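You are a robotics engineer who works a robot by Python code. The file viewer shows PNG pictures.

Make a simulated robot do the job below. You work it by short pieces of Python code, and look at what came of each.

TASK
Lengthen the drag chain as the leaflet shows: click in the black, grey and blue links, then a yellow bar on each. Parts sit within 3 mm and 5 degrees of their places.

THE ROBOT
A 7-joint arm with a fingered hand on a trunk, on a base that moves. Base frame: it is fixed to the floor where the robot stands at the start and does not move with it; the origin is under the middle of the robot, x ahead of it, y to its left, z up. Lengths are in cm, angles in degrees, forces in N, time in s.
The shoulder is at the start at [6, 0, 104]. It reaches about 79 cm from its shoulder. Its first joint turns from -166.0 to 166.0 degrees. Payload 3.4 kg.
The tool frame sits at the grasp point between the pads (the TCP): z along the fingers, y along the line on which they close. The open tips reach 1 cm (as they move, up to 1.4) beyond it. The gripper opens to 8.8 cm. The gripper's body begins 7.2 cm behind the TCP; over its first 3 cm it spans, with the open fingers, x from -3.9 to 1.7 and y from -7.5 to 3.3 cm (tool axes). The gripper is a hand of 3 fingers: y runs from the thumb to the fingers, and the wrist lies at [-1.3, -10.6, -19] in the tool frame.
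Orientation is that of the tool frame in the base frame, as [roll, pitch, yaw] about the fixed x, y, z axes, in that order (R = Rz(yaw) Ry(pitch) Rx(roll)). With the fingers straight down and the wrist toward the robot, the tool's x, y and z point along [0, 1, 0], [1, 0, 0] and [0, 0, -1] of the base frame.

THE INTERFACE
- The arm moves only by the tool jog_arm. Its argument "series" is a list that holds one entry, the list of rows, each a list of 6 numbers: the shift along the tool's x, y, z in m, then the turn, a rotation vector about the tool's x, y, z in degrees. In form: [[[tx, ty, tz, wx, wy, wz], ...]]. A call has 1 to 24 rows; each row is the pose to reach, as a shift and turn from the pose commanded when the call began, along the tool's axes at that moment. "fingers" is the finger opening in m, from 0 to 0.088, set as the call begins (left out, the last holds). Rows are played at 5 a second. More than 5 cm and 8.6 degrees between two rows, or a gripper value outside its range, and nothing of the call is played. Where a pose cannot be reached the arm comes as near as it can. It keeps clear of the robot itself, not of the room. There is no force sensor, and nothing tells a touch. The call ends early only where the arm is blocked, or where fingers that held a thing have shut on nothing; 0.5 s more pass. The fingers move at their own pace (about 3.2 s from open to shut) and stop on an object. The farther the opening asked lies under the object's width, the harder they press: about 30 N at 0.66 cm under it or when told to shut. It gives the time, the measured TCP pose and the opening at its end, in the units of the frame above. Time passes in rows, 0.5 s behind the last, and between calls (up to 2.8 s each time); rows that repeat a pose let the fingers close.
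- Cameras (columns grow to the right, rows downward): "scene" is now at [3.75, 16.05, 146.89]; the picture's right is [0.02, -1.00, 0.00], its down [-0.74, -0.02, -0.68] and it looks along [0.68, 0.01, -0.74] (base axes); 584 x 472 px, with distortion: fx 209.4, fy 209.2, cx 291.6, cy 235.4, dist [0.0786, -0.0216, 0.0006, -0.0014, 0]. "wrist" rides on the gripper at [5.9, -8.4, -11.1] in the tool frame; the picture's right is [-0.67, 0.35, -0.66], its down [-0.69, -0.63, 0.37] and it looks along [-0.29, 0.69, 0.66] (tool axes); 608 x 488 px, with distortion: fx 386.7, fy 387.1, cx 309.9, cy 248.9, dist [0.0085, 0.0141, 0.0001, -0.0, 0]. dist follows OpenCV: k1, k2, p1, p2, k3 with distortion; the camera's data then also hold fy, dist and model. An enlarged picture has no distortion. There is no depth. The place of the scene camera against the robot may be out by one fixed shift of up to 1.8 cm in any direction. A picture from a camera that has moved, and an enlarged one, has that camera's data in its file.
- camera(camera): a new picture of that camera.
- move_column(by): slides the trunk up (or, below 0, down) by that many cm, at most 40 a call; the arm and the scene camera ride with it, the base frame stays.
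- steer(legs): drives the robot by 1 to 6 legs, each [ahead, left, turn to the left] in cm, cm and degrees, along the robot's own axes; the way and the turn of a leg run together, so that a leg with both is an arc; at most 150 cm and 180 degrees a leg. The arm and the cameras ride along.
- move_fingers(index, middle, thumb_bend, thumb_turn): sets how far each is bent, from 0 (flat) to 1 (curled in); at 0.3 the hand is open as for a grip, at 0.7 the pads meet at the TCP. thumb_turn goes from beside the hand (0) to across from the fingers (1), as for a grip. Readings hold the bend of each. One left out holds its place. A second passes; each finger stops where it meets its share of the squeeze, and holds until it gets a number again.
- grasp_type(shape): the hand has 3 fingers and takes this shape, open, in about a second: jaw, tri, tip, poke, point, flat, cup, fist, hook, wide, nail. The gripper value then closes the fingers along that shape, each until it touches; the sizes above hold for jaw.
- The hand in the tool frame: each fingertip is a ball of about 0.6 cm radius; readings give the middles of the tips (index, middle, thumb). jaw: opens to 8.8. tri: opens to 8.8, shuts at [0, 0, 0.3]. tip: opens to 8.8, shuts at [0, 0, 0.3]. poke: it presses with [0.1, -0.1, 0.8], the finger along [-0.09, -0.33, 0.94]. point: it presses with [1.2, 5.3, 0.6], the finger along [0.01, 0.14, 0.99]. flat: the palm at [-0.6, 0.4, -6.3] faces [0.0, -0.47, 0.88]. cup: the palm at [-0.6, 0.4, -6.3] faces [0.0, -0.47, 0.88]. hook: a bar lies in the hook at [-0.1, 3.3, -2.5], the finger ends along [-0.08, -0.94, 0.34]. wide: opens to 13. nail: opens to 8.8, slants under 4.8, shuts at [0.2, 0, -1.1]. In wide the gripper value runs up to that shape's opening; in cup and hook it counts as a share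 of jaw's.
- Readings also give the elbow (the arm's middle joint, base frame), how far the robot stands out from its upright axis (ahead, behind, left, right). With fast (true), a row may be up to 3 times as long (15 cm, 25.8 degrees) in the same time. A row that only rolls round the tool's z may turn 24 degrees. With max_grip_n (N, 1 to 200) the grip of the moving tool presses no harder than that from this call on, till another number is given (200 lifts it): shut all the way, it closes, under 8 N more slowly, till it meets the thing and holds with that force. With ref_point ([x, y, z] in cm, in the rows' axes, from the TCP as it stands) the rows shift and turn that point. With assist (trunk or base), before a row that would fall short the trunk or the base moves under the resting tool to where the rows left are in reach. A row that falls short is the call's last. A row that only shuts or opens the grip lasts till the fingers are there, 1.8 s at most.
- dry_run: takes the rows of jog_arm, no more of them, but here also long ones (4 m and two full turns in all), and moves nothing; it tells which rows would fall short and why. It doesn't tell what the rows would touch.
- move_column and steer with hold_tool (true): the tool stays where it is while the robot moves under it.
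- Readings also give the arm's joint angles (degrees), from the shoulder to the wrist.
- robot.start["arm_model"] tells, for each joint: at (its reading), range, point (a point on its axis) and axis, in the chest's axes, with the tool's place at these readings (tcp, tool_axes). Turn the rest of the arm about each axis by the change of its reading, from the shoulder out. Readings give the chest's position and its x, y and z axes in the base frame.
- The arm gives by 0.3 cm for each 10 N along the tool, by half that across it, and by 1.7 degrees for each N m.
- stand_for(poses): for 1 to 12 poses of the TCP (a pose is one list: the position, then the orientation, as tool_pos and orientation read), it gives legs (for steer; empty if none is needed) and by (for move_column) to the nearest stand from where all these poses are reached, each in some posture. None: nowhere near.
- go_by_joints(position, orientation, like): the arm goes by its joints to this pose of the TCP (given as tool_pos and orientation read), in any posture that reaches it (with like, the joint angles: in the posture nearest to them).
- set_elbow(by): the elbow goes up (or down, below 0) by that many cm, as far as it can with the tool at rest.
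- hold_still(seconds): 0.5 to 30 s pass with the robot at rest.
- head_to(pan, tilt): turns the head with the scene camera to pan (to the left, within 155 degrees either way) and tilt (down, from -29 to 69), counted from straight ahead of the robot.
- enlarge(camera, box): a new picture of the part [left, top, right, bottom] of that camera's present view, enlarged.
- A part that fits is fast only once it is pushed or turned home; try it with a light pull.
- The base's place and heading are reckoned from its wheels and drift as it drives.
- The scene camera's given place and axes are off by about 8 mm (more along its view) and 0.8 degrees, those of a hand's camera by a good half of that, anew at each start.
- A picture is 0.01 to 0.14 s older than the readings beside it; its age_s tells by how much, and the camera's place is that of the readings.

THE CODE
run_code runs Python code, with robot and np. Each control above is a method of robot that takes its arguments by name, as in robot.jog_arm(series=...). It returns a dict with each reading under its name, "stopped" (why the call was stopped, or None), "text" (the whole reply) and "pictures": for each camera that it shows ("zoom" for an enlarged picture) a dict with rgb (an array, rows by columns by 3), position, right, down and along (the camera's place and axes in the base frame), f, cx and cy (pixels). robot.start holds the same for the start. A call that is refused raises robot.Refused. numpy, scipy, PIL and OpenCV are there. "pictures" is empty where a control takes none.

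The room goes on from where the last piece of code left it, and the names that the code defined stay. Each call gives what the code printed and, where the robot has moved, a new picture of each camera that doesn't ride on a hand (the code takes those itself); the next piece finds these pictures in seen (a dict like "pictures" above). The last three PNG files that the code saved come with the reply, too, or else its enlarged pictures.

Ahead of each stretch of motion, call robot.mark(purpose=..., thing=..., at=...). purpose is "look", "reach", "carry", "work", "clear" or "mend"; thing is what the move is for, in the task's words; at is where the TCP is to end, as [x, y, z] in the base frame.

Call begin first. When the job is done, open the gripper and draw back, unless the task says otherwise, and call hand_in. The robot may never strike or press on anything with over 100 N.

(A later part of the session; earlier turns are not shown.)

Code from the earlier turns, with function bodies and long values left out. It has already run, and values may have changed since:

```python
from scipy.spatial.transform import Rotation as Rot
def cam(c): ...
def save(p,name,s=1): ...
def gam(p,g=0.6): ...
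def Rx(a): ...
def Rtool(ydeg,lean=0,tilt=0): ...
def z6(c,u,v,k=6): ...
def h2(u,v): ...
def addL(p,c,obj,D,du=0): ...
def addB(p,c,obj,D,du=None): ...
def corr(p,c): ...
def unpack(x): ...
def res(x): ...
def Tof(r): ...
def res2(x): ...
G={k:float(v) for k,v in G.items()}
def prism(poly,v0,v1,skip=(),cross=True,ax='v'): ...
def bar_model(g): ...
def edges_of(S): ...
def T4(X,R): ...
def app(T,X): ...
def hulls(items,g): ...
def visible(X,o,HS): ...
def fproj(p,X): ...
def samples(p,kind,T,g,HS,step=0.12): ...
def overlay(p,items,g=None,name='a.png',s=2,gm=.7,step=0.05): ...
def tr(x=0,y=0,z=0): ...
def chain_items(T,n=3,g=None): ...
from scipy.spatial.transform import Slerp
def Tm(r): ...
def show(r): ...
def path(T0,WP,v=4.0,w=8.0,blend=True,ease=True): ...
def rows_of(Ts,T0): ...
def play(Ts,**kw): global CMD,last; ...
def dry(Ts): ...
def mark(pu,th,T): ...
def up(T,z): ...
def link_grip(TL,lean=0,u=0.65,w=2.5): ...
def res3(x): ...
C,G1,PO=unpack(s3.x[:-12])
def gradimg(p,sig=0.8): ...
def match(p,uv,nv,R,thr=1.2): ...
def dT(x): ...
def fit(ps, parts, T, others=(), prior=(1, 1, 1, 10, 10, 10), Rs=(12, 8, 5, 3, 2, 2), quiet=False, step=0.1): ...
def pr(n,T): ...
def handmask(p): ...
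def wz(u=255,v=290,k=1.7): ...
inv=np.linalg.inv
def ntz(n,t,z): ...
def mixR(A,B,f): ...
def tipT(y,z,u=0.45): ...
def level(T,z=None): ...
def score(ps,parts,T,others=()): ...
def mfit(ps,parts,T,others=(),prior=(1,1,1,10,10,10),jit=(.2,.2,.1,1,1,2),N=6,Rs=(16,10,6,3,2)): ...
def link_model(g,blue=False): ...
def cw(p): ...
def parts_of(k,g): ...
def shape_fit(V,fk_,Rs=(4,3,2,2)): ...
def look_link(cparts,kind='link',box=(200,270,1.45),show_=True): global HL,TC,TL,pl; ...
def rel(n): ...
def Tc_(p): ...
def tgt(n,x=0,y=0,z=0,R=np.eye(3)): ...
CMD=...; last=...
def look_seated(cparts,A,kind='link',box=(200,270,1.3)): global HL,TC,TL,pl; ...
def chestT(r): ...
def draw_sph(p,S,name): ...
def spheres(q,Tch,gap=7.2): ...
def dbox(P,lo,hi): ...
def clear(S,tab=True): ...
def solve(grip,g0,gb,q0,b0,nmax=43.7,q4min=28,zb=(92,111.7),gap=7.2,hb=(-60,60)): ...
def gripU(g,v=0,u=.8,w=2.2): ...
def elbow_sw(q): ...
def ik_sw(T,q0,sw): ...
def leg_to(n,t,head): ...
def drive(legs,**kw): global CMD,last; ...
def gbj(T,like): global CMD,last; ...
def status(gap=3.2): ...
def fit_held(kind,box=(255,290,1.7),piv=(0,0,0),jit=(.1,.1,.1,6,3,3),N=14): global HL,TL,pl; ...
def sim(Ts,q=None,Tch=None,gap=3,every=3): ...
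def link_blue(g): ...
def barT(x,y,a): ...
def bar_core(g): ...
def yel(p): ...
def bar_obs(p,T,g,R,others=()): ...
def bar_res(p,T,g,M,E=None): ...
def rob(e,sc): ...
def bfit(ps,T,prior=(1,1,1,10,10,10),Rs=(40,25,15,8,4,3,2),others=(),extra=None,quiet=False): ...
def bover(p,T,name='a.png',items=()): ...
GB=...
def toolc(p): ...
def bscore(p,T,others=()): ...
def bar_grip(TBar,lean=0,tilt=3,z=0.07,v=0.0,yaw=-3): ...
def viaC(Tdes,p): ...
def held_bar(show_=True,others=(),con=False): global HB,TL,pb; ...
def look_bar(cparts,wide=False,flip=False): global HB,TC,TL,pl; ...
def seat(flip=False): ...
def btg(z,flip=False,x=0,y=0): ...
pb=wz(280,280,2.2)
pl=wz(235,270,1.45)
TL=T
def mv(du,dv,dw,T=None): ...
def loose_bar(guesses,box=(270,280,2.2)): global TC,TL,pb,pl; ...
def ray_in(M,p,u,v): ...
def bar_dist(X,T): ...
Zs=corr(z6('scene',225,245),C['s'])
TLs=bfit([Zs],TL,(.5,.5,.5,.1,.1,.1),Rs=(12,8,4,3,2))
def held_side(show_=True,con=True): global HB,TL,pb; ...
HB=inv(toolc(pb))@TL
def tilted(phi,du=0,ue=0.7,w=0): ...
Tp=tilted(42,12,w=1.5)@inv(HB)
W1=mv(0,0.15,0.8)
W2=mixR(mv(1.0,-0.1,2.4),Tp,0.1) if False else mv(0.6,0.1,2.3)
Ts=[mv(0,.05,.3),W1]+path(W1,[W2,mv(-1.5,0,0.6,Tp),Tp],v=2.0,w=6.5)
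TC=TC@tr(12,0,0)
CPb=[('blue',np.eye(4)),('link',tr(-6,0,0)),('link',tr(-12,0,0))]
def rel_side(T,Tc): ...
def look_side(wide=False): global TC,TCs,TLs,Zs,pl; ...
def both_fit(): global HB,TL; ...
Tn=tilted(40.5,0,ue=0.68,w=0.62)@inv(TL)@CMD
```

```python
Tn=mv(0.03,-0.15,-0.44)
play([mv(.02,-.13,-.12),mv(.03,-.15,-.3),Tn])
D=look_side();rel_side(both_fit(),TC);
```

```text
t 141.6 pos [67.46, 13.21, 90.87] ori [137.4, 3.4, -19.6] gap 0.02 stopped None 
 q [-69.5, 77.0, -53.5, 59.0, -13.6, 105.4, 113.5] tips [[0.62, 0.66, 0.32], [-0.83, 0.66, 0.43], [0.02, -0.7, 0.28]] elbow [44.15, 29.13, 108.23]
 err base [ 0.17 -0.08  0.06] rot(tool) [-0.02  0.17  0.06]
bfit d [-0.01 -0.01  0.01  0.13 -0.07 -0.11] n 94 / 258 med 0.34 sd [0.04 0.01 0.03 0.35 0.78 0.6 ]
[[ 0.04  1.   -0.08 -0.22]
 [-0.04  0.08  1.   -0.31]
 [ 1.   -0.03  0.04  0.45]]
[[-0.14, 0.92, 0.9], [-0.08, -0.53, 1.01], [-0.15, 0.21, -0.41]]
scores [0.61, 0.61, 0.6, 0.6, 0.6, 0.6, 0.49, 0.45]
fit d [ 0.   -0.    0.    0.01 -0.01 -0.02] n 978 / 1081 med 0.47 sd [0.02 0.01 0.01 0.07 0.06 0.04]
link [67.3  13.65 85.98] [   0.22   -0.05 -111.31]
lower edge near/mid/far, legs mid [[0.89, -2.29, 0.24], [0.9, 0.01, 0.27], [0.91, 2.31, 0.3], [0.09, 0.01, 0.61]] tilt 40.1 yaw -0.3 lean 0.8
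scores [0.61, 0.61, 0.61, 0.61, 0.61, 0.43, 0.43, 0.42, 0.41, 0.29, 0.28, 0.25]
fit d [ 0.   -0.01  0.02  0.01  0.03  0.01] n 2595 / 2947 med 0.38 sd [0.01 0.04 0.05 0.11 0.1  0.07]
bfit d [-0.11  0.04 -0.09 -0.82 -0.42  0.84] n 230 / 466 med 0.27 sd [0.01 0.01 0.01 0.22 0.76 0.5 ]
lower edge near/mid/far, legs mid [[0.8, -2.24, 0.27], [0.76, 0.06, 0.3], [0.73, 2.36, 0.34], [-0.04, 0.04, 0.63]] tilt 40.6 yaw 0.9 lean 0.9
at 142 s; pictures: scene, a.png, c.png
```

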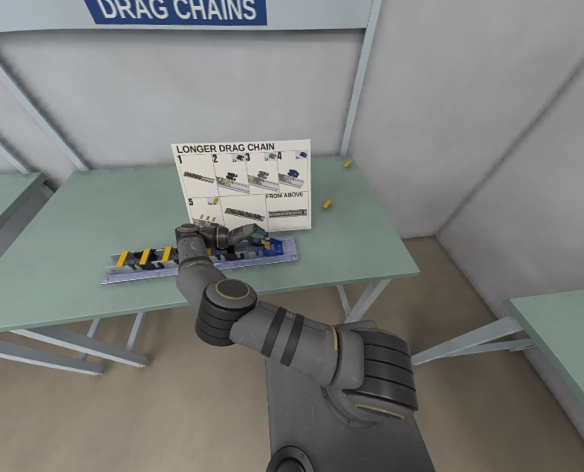

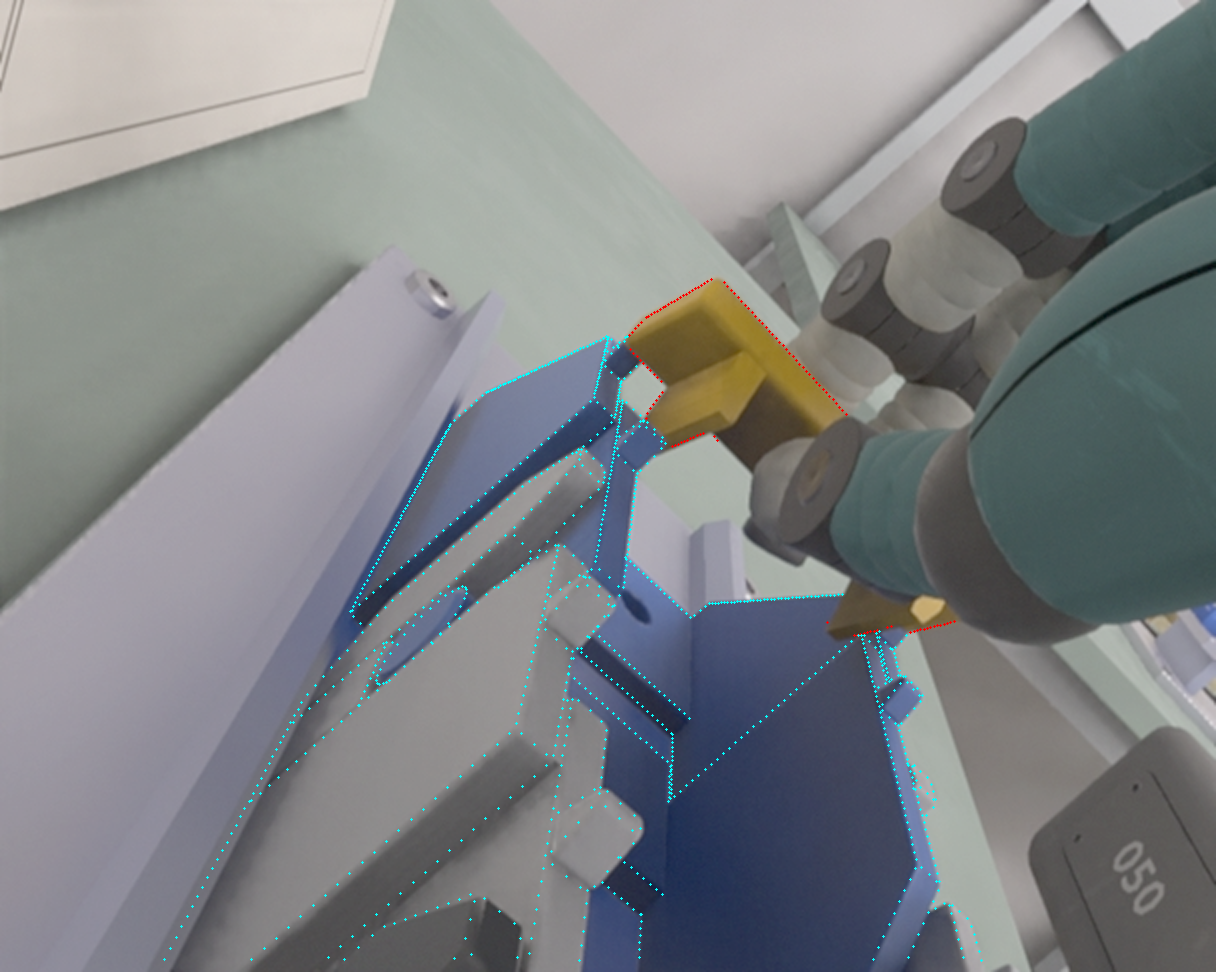

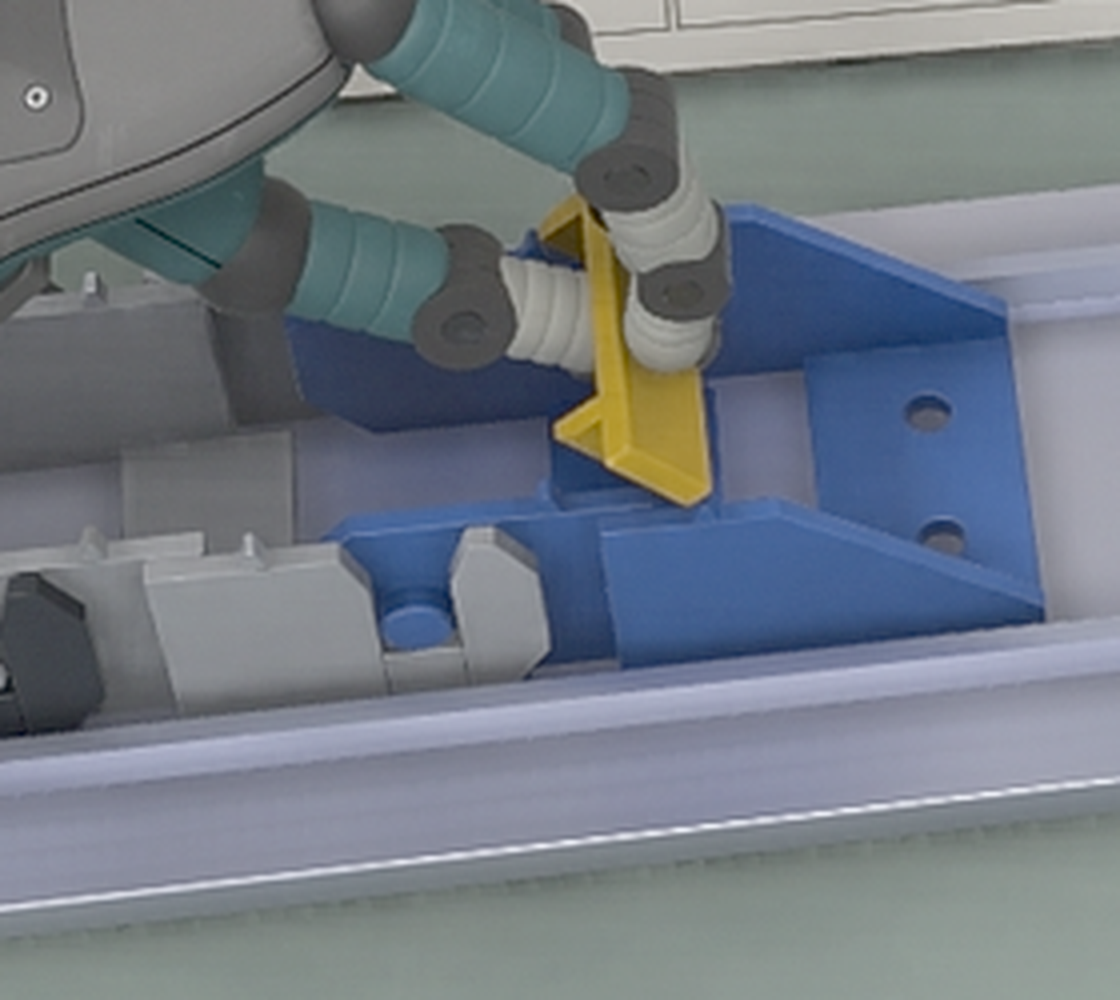

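```python
play([mv(-.03,-.02,-.06),mv(-.03,-.02,-.1),mv(-.03,-.02,-.15),mv(-.03,-.02,-.2),mv(-.03,-.02,-.2),mv(-.1,-.02,-.2)],fingers=0.034)
def seated_bar(guess=None,cparts=None,flip=False,sc=(255,250),wide=False,wbox=(215,335,1.6)):
    global TC,pl,Zs,TL,pb
    cparts=CPb if cparts is None else cparts
    pl=wz(*wbox);Tg=seat(flip) if guess is None else guess
    TC=mfit([pl],cparts,TC,others=[('bar',Tg)],jit=(.4,.4,.3,.2,.2,.5) if wide else (.1,.1,.1,.2,.2,.3),prior=(1,1,1,1,1,2),N=24 if wide else 8,Rs=(16,10,6,3,2) if wide else (10,6,3,2));pr('link',TC)
    if guess is None: Tg=seat(flip)
    pb=wz(270,295,2.4);Zs=corr(z6('scene',*sc),C['s'])
    TCs=mfit([Zs],cparts,TC,others=[('bar',Tg)],jit=(.3,.3,.1,.1,.1,.2),prior=(.5,.5,.15,.3,.3,1),N=12,Rs=(8,5,3,2))
    A=TC@inv(TCs);Z=dict(Zs);Z['position']=app(A,np.array(Zs['position'])[None])[0]
    for k in ('right','down','along'): Z[k]=A[:3,:3]@np.array(Zs[k])
    TL=bfit([pb,Z],Tg,(1,1,1,10,15,15),Rs=(20,12,8,4,3,2));D=inv(seat(flip))@TL;pr('bar rel. its place',D)
    bover(pl,TL,items=[(k,TC@A) for k,A in cparts]);u,v=fproj(Z,seat()[None,:3,3])[0].astype(int);save(gam(Zs)[max(0,v-125):v+125,max(0,u-140):u+140],'c.png',4);return D
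D=seated_bar()
```

```text
t 144.5 pos [67.36, 13.48, 90.6] ori [137.4, 3.4, -19.5] gap 3.48 stopped None 
 q [-69.4, 77.5, -53.2, 58.3, -13.3, 105.8, 113.8] tips [[0.48, 2.33, 0.28], [-0.93, 2.32, 0.28], [0.02, -2.41, 0.12]] elbow [43.93, 29.19, 107.59]
 err base [ 0.05  0.09 -0.01] rot(tool) [-0.03  0.24 -0.01]
scores [0.55, 0.55, 0.55, 0.55, 0.54, 0.53, 0.44, 0.29]
fit d [-0.    0.    0.    0.04 -0.01 -0.01] n 843 / 1026 med 0.45 sd [0.01 0.01 0.01 0.07 0.06 0.04]
link [67.21 13.61 85.92] [   0.43    0.15 -111.32]
scores [0.59, 0.59, 0.59, 0.59, 0.43, 0.43, 0.43, 0.33, 0.28, 0.27, 0.26, 0.24]
fit d [ 0.01 -0.05  0.06 -0.03 -0.08 -0.07] n 2461 / 2965 med 0.33 sd [0.01 0.04 0.05 0.11 0.1  0.07]
bfit d [-0.01 -0.02  0.12 -0.3   0.98 -2.48] n 284 / 429 med 0.2 sd [0.01 0.01 0.   0.19 0.28 0.43]
bar rel. its place [-0.01 -0.02  0.12] [-0.32  0.97 -2.48]
at 144 s; pictures: scene, a.png, c.png
```

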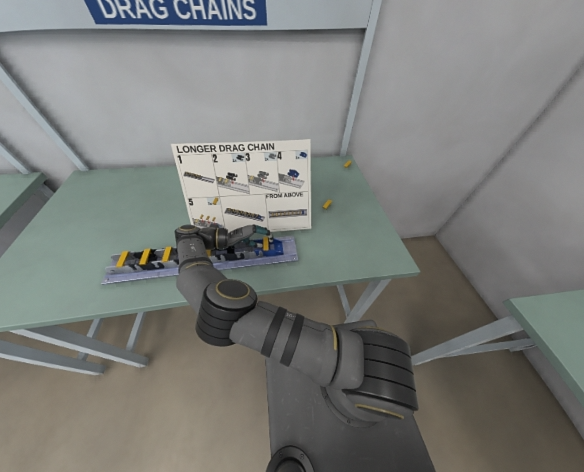

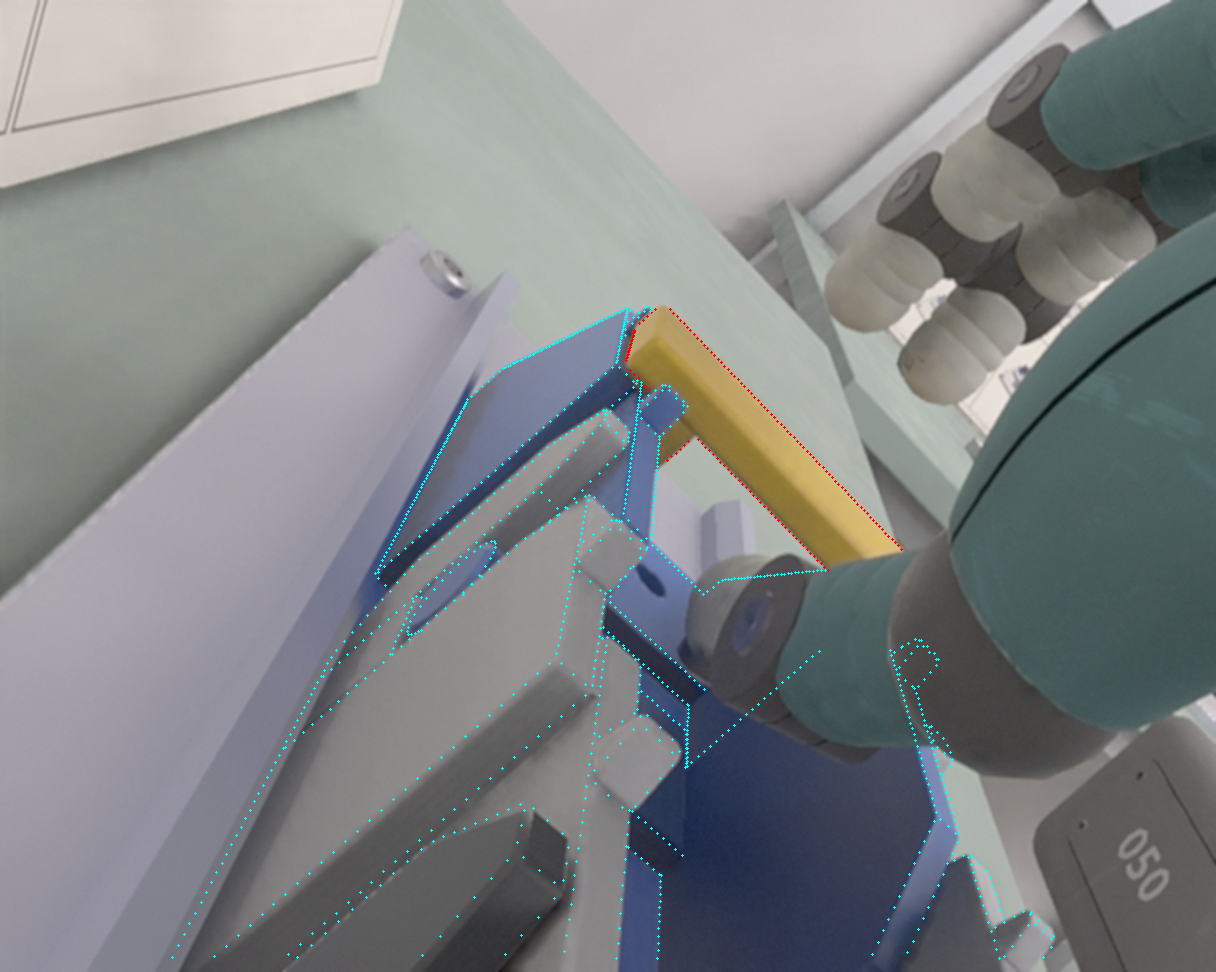

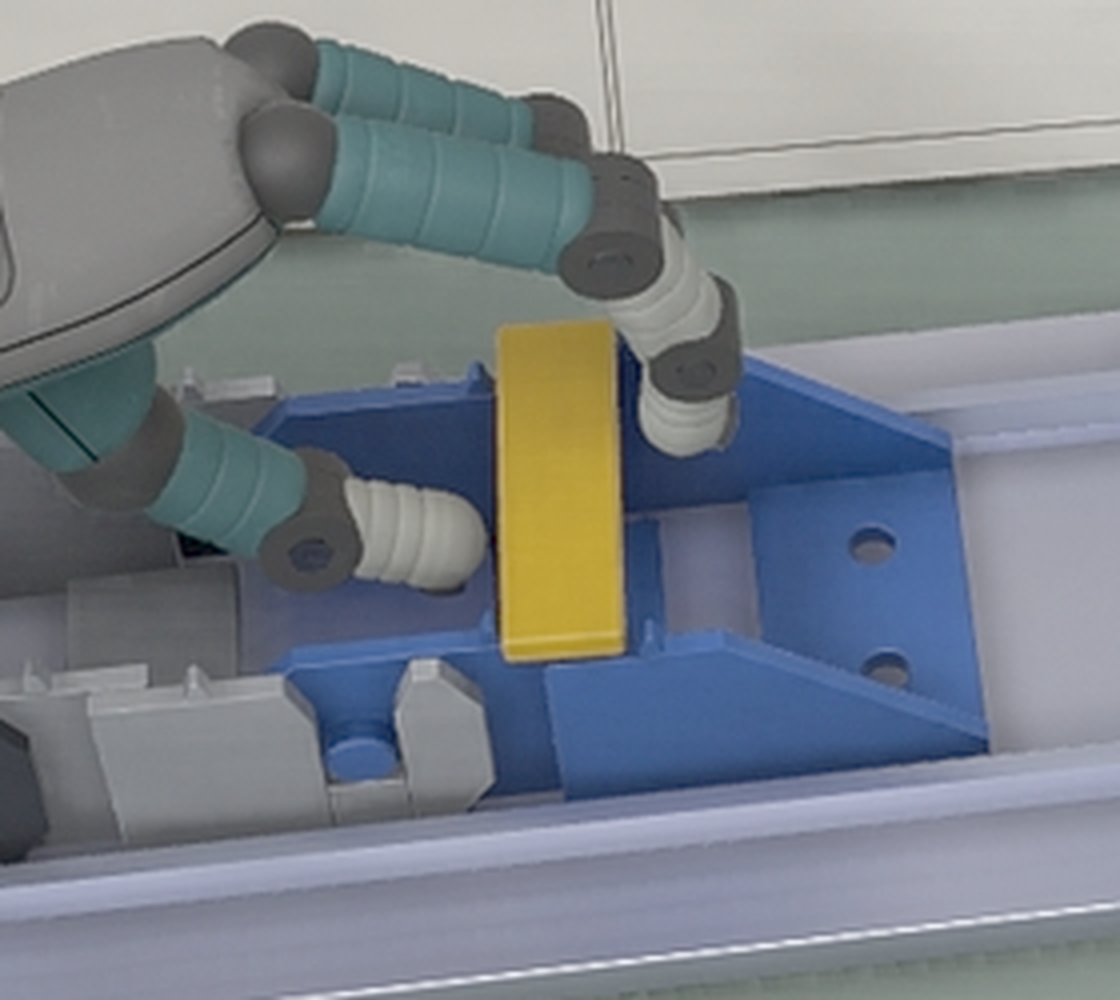

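```python
def above(w,flip=False,u=0,v=0): return seat(flip)@T4([u,v,w],Rtool(0,0,0))@tr(0.15,-0.2,-0.3)   # shut fingertips' middles w above the cheeks
Tn=viaC(above(1.7),pl)
Ts=path(CMD,[Tn],v=1,w=7)
tips=np.array(last['fingertips'])
for T in Ts: print(bar_dist(app(T@inv(CMD)@toolc(pl),tips),TL).round(2),end=' ')
mark('work','yellow bar',viaC(above(0.95),pl))
play(Ts)
play([CMD],fingers=0.0,max_grip_n=16)
print(app(inv(seat())@Tm(last),np.array(last['fingertips'])).round(2).tolist())
D=seated_bar(wide=True,wbox=(235,290,1.5));print(app(inv(seat())@toolc(pl),np.array(last['fingertips'])).round(2).tolist())
```

```text
[2.12 2.23 1.15] [2.11 2.21 1.19] [2.08 2.17 1.33] [2.04 2.12 1.5 ] [1.97 2.04 1.66] [1.89 1.95 1.86] [1.8  1.84 2.1 ] [1.74 1.78 2.24] t 146.7 pos [67.46, 13.71, 91.51] ori [-179.8, -0.1, -21.3] gap 3.48 stopped None 
 q [-70.8, 47.6, -52.1, 84.7, 3.0, 79.5, 114.5] tips [[0.48, 2.33, 0.28], [-0.93, 2.32, 0.28], [0.02, -2.41, 0.12]] elbow [40.59, 25.76, 120.23]
 err base [0.12 0.09 0.01] rot(tool) [ 0.18  0.04 -0.08]
t 148.9 pos [67.45, 13.69, 91.52] ori [-179.9, -0.1, -21.3] gap 0.02 stopped None 
 q [-70.8, 47.6, -52.2, 84.7, 3.0, 79.5, 114.5] tips [[0.51, 0.19, 0.29], [-0.95, 0.07, 0.31], [-0.01, -0.54, 0.23]] elbow [40.59, 25.76, 120.23]
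 err base [0.11 0.07 0.02] rot(tool) [ 0.08  0.05 -0.08]
[[0.01, 0.75, 1.75], [-0.1, -0.71, 1.74], [-0.72, 0.23, 1.82]]
scores [0.65, 0.65, 0.65, 0.4, 0.39, 0.39, 0.39, 0.39, 0.35, 0.34, 0.33, 0.32, 0.31, 0.3, 0.3, 0.29, 0.27, 0.27, 0.25, 0.24, 0.24, 0.23, 0.2, 0.19]
fit d [ 0.    0.   -0.   -0.02  0.    0.01] n 1068 / 1173 med 0.43 sd [0.01 0.01 0.02 0.09 0.1  0.06]
link [67.19 13.44 86.09] [   0.35   -0.21 -111.38]
scores [0.24, 0.24, 0.24, 0.22, 0.19, 0.19, 0.19, 0.19, 0.18, 0.18, 0.16, 0.13]
fit d [ 0.03 -0.15  0.19 -0.11 -0.02 -0.09] n 1226 / 2953 med 0.38 sd [0.01 0.06 0.07 0.17 0.16 0.13]
bfit d [-0.02 -0.01  0.13 -0.39  1.75 -2.18] n 219 / 391 med 0.29 sd [0.02 0.01 0.03 0.61 0.83 0.4 ]
bar rel. its place [-0.02 -0.01  0.13] [-0.43  1.74 -2.19]
[[-0.1, 0.74, 1.45], [-0.21, -0.72, 1.44], [-0.82, 0.22, 1.52]]
at 149 s; pictures: scene, a.png, c.png
```

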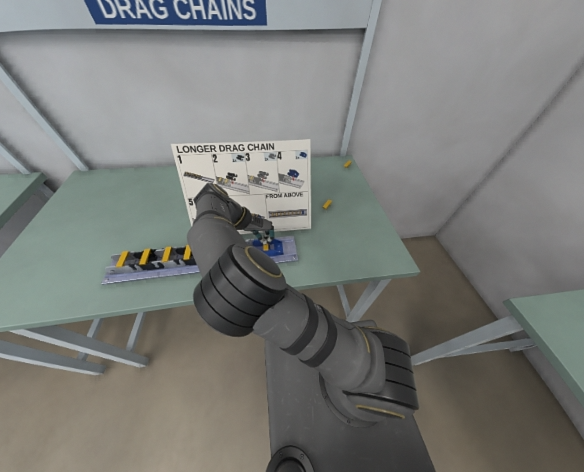

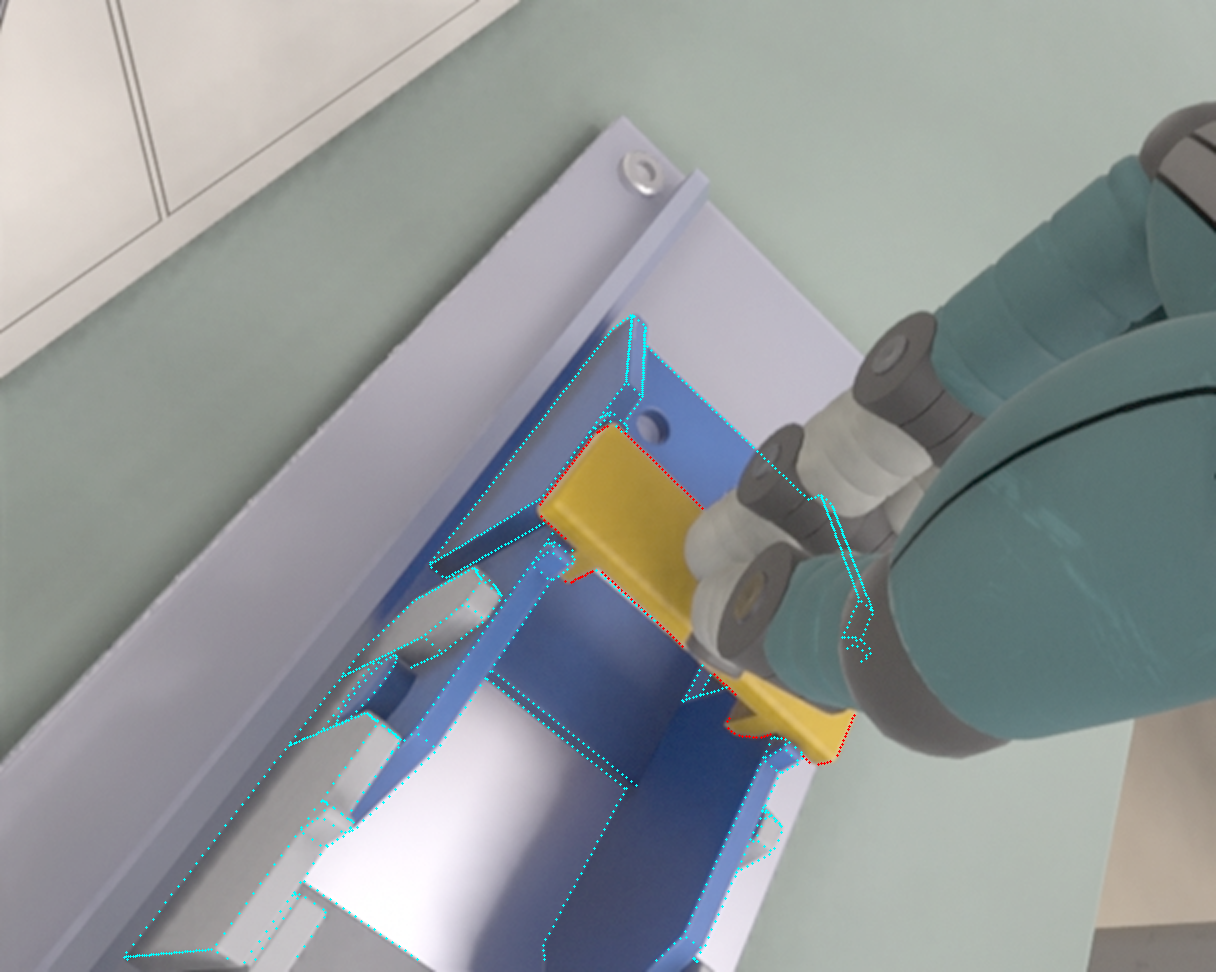

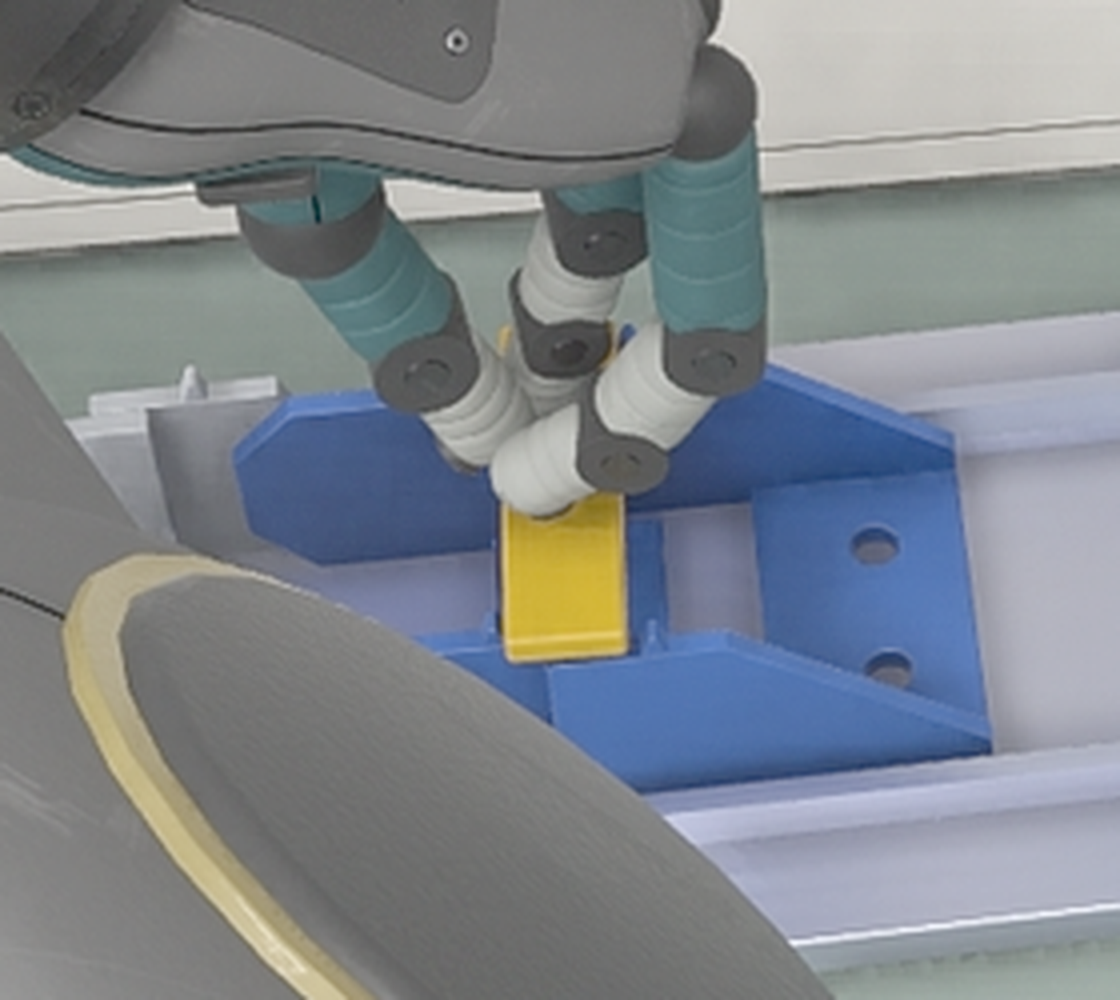

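```python
T0=CMD.copy()
play([mv(.3,0,-.1),mv(.36,0,-.4),mv(.36,0,-.75),mv(.36,0,-1.1)])
D=seated_bar(wbox=(235,290,1.5));print(app(inv(seat())@toolc(pl),np.array(last['fingertips'])).round(2).tolist())
```

```text
t 150.3 pos [67.26, 13.31, 90.86] ori [-179.8, -0.4, -21.3] gap 0.02 stopped None 
 q [-70.8, 47.8, -52.1, 86.1, 3.0, 77.8, 114.8] tips [[0.43, 0.0, 0.33], [-1.05, -0.01, 0.19], [-0.23, -0.3, 0.1]] elbow [40.53, 25.63, 120.25]
 err base [0.05 0.03 0.46] rot(tool) [ 0.18  0.34 -0.08]
scores [0.62, 0.62, 0.62, 0.62, 0.62, 0.49, 0.47, 0.4]
fit d [-0.   -0.    0.01 -0.02 -0.04 -0.01] n 964 / 1083 med 0.47 sd [0.01 0.01 0.02 0.1  0.1  0.07]
link [67.18 13.58 86.17] [   0.38   -0.26 -111.58]
scores [0.25, 0.25, 0.25, 0.25, 0.25, 0.24, 0.18, 0.18, 0.17, 0.15, 0.14, 0.13]
fit d [ 0.02 -0.1   0.13 -0.22  0.   -0.16] n 1203 / 2964 med 0.39 sd [0.01 0.06 0.07 0.17 0.16 0.12]
bfit d [-0.02  0.01  0.   -0.44  1.14 -1.62] n 225 / 390 med 0.24 sd [0.01 0.01 0.02 0.49 0.7  0.33]
bar rel. its place [-0.02  0.01  0.  ] [-0.46  1.13 -1.62]
[[0.17, 0.66, 0.76], [0.17, -0.82, 0.9], [-0.12, -0.01, 1.0]]
at 150 s; pictures: scene, a.png, c.png
```

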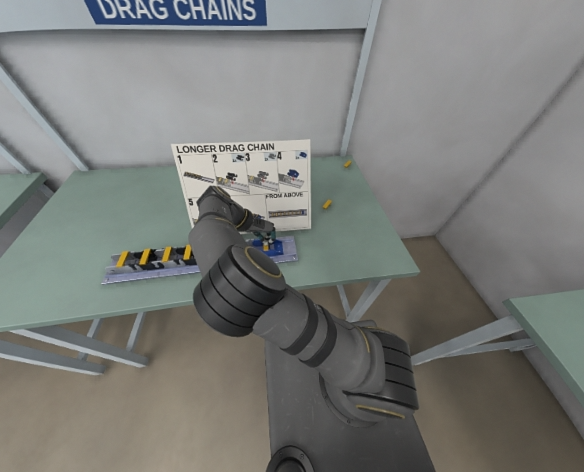

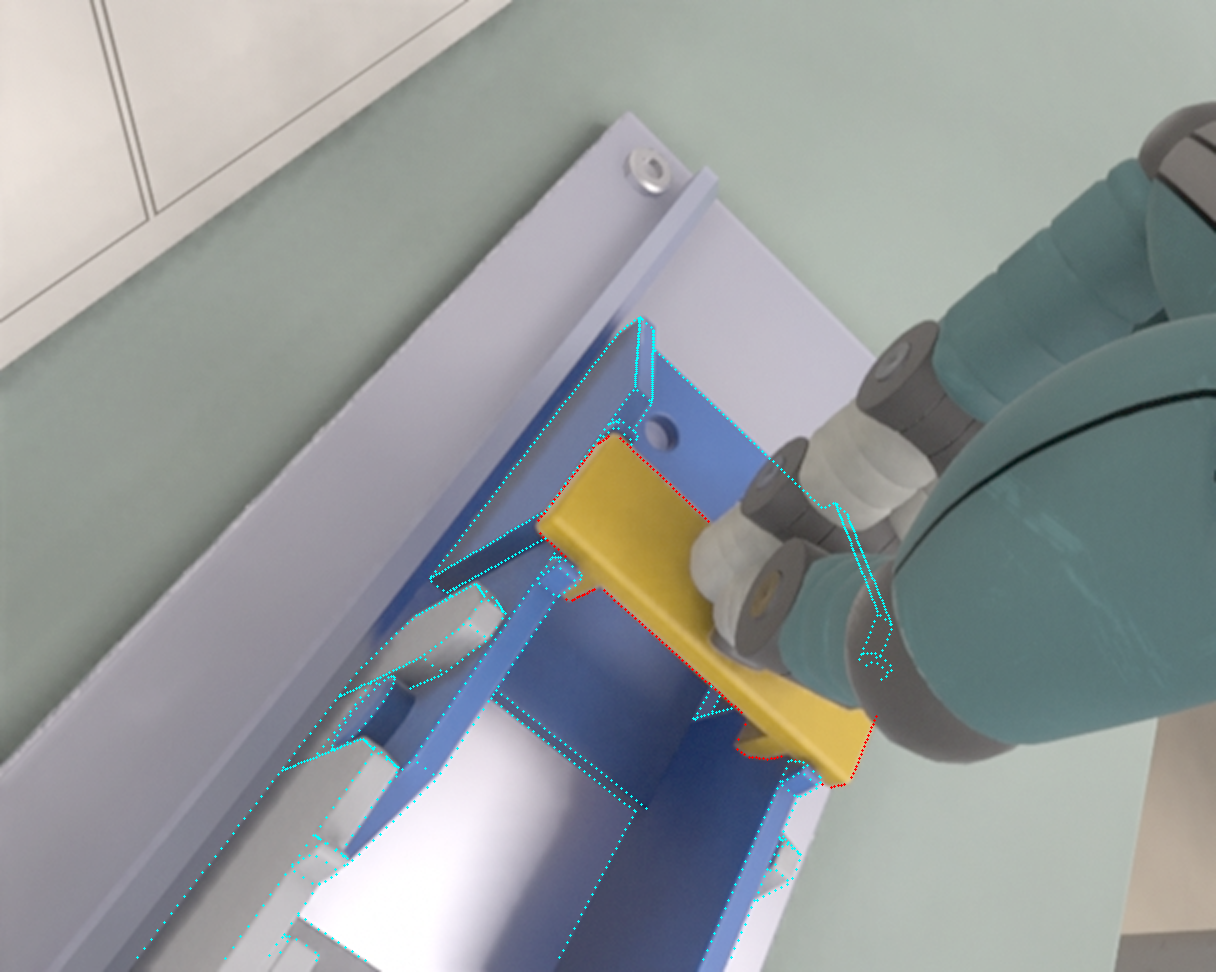

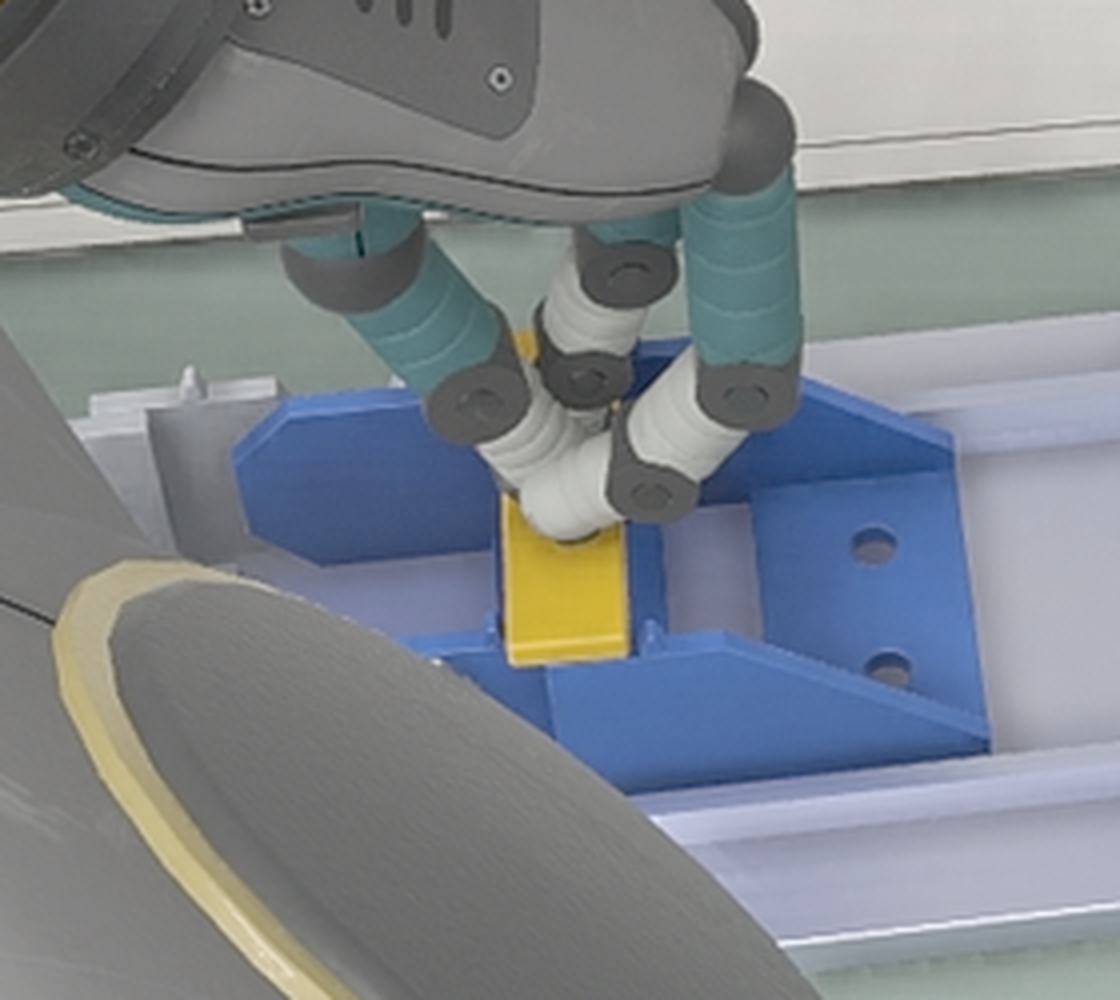

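```python
play([mv(0,0,-.25),mv(0,0,-.25),mv(0,0,.45),mv(-.1,0,1.05)])
D=seated_bar(wbox=(235,290,1.5));print(app(inv(seat())@toolc(pl),np.array(last['fingertips'])).round(2).tolist())
```

```text
t 151.6 pos [67.21, 13.38, 91.44] ori [-179.9, -0.2, -21.3] gap 0.02 stopped None 
 q [-71.0, 47.1, -52.3, 85.8, 2.6, 78.8, 114.5] tips [[0.44, 0.08, 0.22], [-0.89, 0.26, 0.3], [-0.25, -0.15, 0.07]] elbow [40.31, 25.64, 120.41]
 err base [-0.03  0.01 -0.01] rot(tool) [ 0.08  0.15 -0.08]
scores [0.66, 0.66, 0.66, 0.66, 0.66, 0.66, 0.66, 0.64]
fit d [ 0.   -0.    0.   -0.01 -0.02  0.02] n 997 / 1087 med 0.45 sd [0.01 0.01 0.02 0.1  0.1  0.06]
link [67.21 13.52 86.13] [   0.49   -0.42 -111.55]
scores [0.23, 0.23, 0.19, 0.18, 0.18, 0.18, 0.18, 0.17, 0.16, 0.15, 0.15, 0.14]
fit d [ 0.02 -0.14  0.17 -0.16 -0.03 -0.04] n 1172 / 2957 med 0.35 sd [0.01 0.06 0.08 0.18 0.17 0.13]
bfit d [-0.01  0.01  0.01 -0.42  0.85 -1.61] n 244 / 390 med 0.28 sd [0.01 0.01 0.02 0.5  0.71 0.34]
bar rel. its place [-0.01  0.01  0.01] [-0.43  0.85 -1.61]
[[0.17, 0.55, 1.46], [0.36, -0.78, 1.38], [-0.05, -0.14, 1.61]]
at 152 s; pictures: scene, a.png, c.png
```

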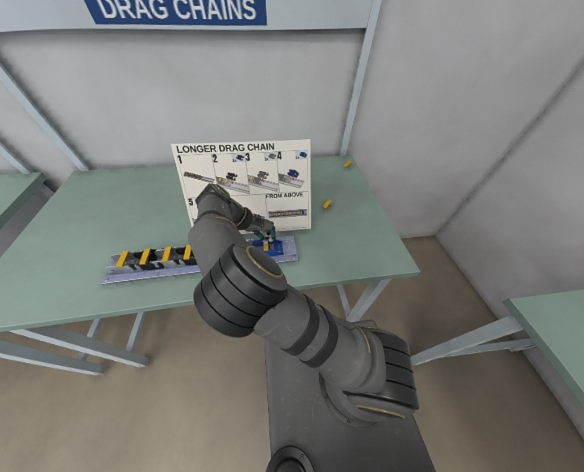

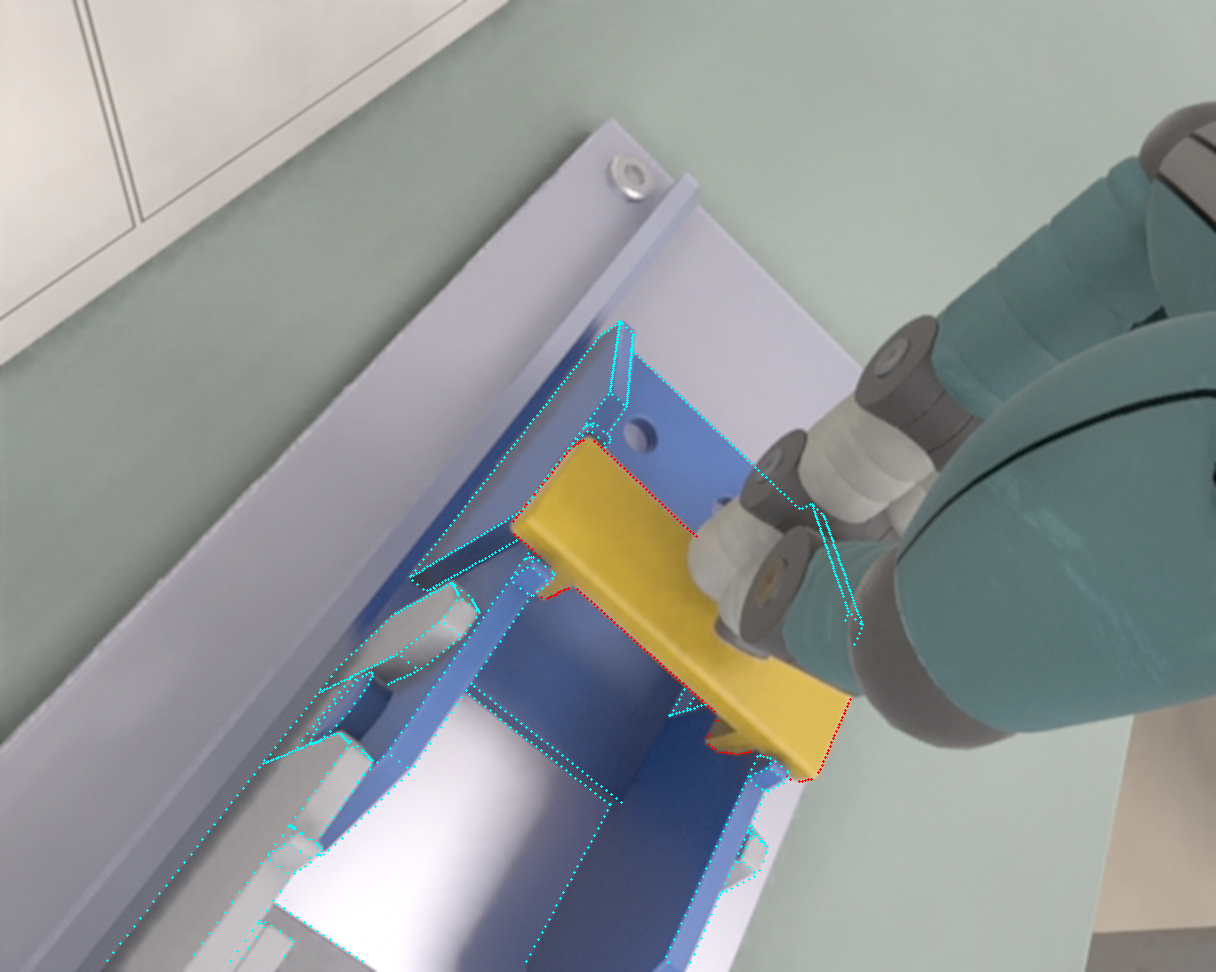

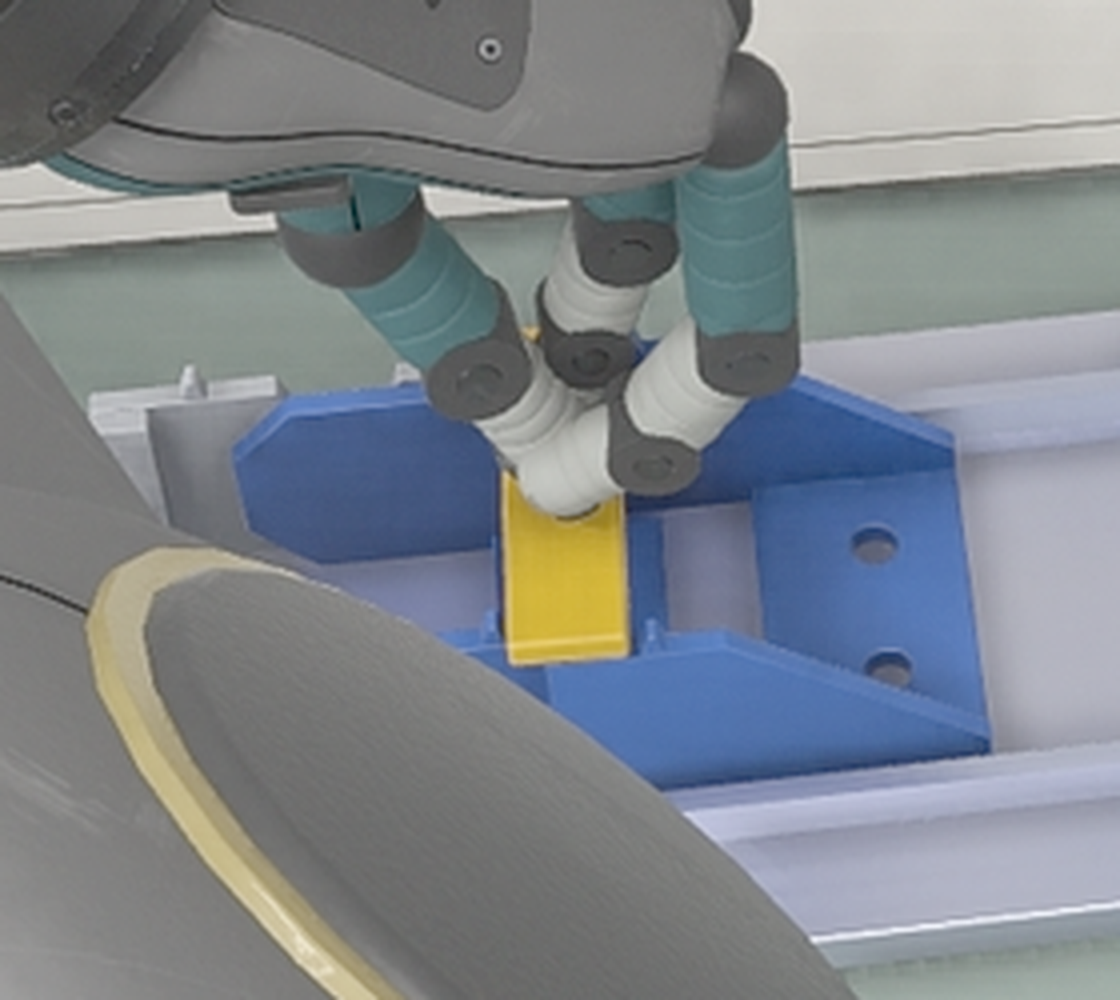

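```python
def pull_test(flip=False,**kw):
    Tn=viaC(bar_grip(seat(flip),tilt=0,z=0.15,yaw=0),pl)
    mark('work','yellow bar',Tn)
    h=CMD[2,3]-Tn[2,3]
    play([mixT(CMD,up(Tn,h),f) for f in (.3,.6,.85,1)]+[up(Tn,h*.75),up(Tn,h*.3),Tn],fingers=0.023,max_grip_n=200)
    play([CMD],fingers=0.0,max_grip_n=5)
    play([up(CMD,.15),up(CMD,.3)])
    D=seated_bar(flip=flip,**kw);print(app(inv(seat(flip))@toolc(pl),np.array(last['fingertips'])).round(2).tolist());return D
def mixT(A,B,f): return T4(A[:3,3]*(1-f)+B[:3,3]*f,Slerp([0,1],Rot.from_matrix([A[:3,:3],B[:3,:3]]))(f).as_matrix())
D=pull_test(wbox=(235,290,1.5))
```

```text
t 153.4 pos [67.41, 13.66, 90.24] ori [179.4, -0.1, -21.7] gap 2.05 stopped None 
 q [-70.4, 49.0, -51.4, 85.2, 3.3, 78.5, 115.4] tips [[0.44, 1.72, 0.34], [-0.88, 1.73, 0.27], [0.02, -1.78, 0.29]] elbow [40.95, 25.93, 119.53]
 err base [0.16 0.28 0.02] rot(tool) [-0.08 -0.21 -0.01]
t 154.2 pos [67.39, 13.63, 90.25] ori [179.5, -0.1, -21.7] gap 1.04 stopped None 
 q [-70.4, 49.0, -51.4, 85.2, 3.3, 78.4, 115.4] tips [[0.42, 1.31, 0.41], [-0.91, 1.41, 0.33], [-0.02, -1.08, 0.25]] elbow [40.95, 25.93, 119.53]
 err base [0.14 0.25 0.03] rot(tool) [ 0.02 -0.21 -0.01]
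t 154.9 pos [67.41, 13.49, 90.35] ori [179.5, -0.1, -21.7] gap 1.11 stopped None 
 q [-70.4, 48.8, -51.5, 85.2, 3.3, 78.5, 115.3] tips [[0.42, 1.31, 0.41], [-0.86, 1.32, 0.51], [-0.02, -1.08, 0.25]] elbow [40.66, 25.72, 119.74]
 err base [ 0.16  0.11 -0.17] rot(tool) [ 0.02 -0.21 -0.01]
scores [0.64, 0.64, 0.64, 0.63, 0.63, 0.63, 0.43, 0.37]
fit d [ 0.   -0.   -0.   -0.04 -0.03  0.  ] n 956 / 1045 med 0.48 sd [0.01 0.01 0.02 0.1  0.09 0.07]
link [67.16 13.48 86.24] [   0.33   -0.47 -111.44]
scores [0.29, 0.29, 0.29, 0.29, 0.29, 0.21, 0.21, 0.21, 0.21, 0.21, 0.21, 0.12]
fit d [-0.    0.01 -0.02 -0.02  0.01  0.02] n 1442 / 2954 med 0.44 sd [0.01 0.05 0.07 0.17 0.16 0.12]
bfit d [-0.    0.01 -0.01 -0.25  1.16 -1.76] n 220 / 390 med 0.27 sd [0.01 0.01 0.02 0.5  0.91 0.36]
bar rel. its place [-0.    0.01 -0.01] [-0.27  1.16 -1.76]
[[1.3, 0.59, 0.18], [1.31, -0.69, 0.08], [-1.09, 0.16, 0.34]]
at 155 s; pictures: scene, a.png, c.png
```

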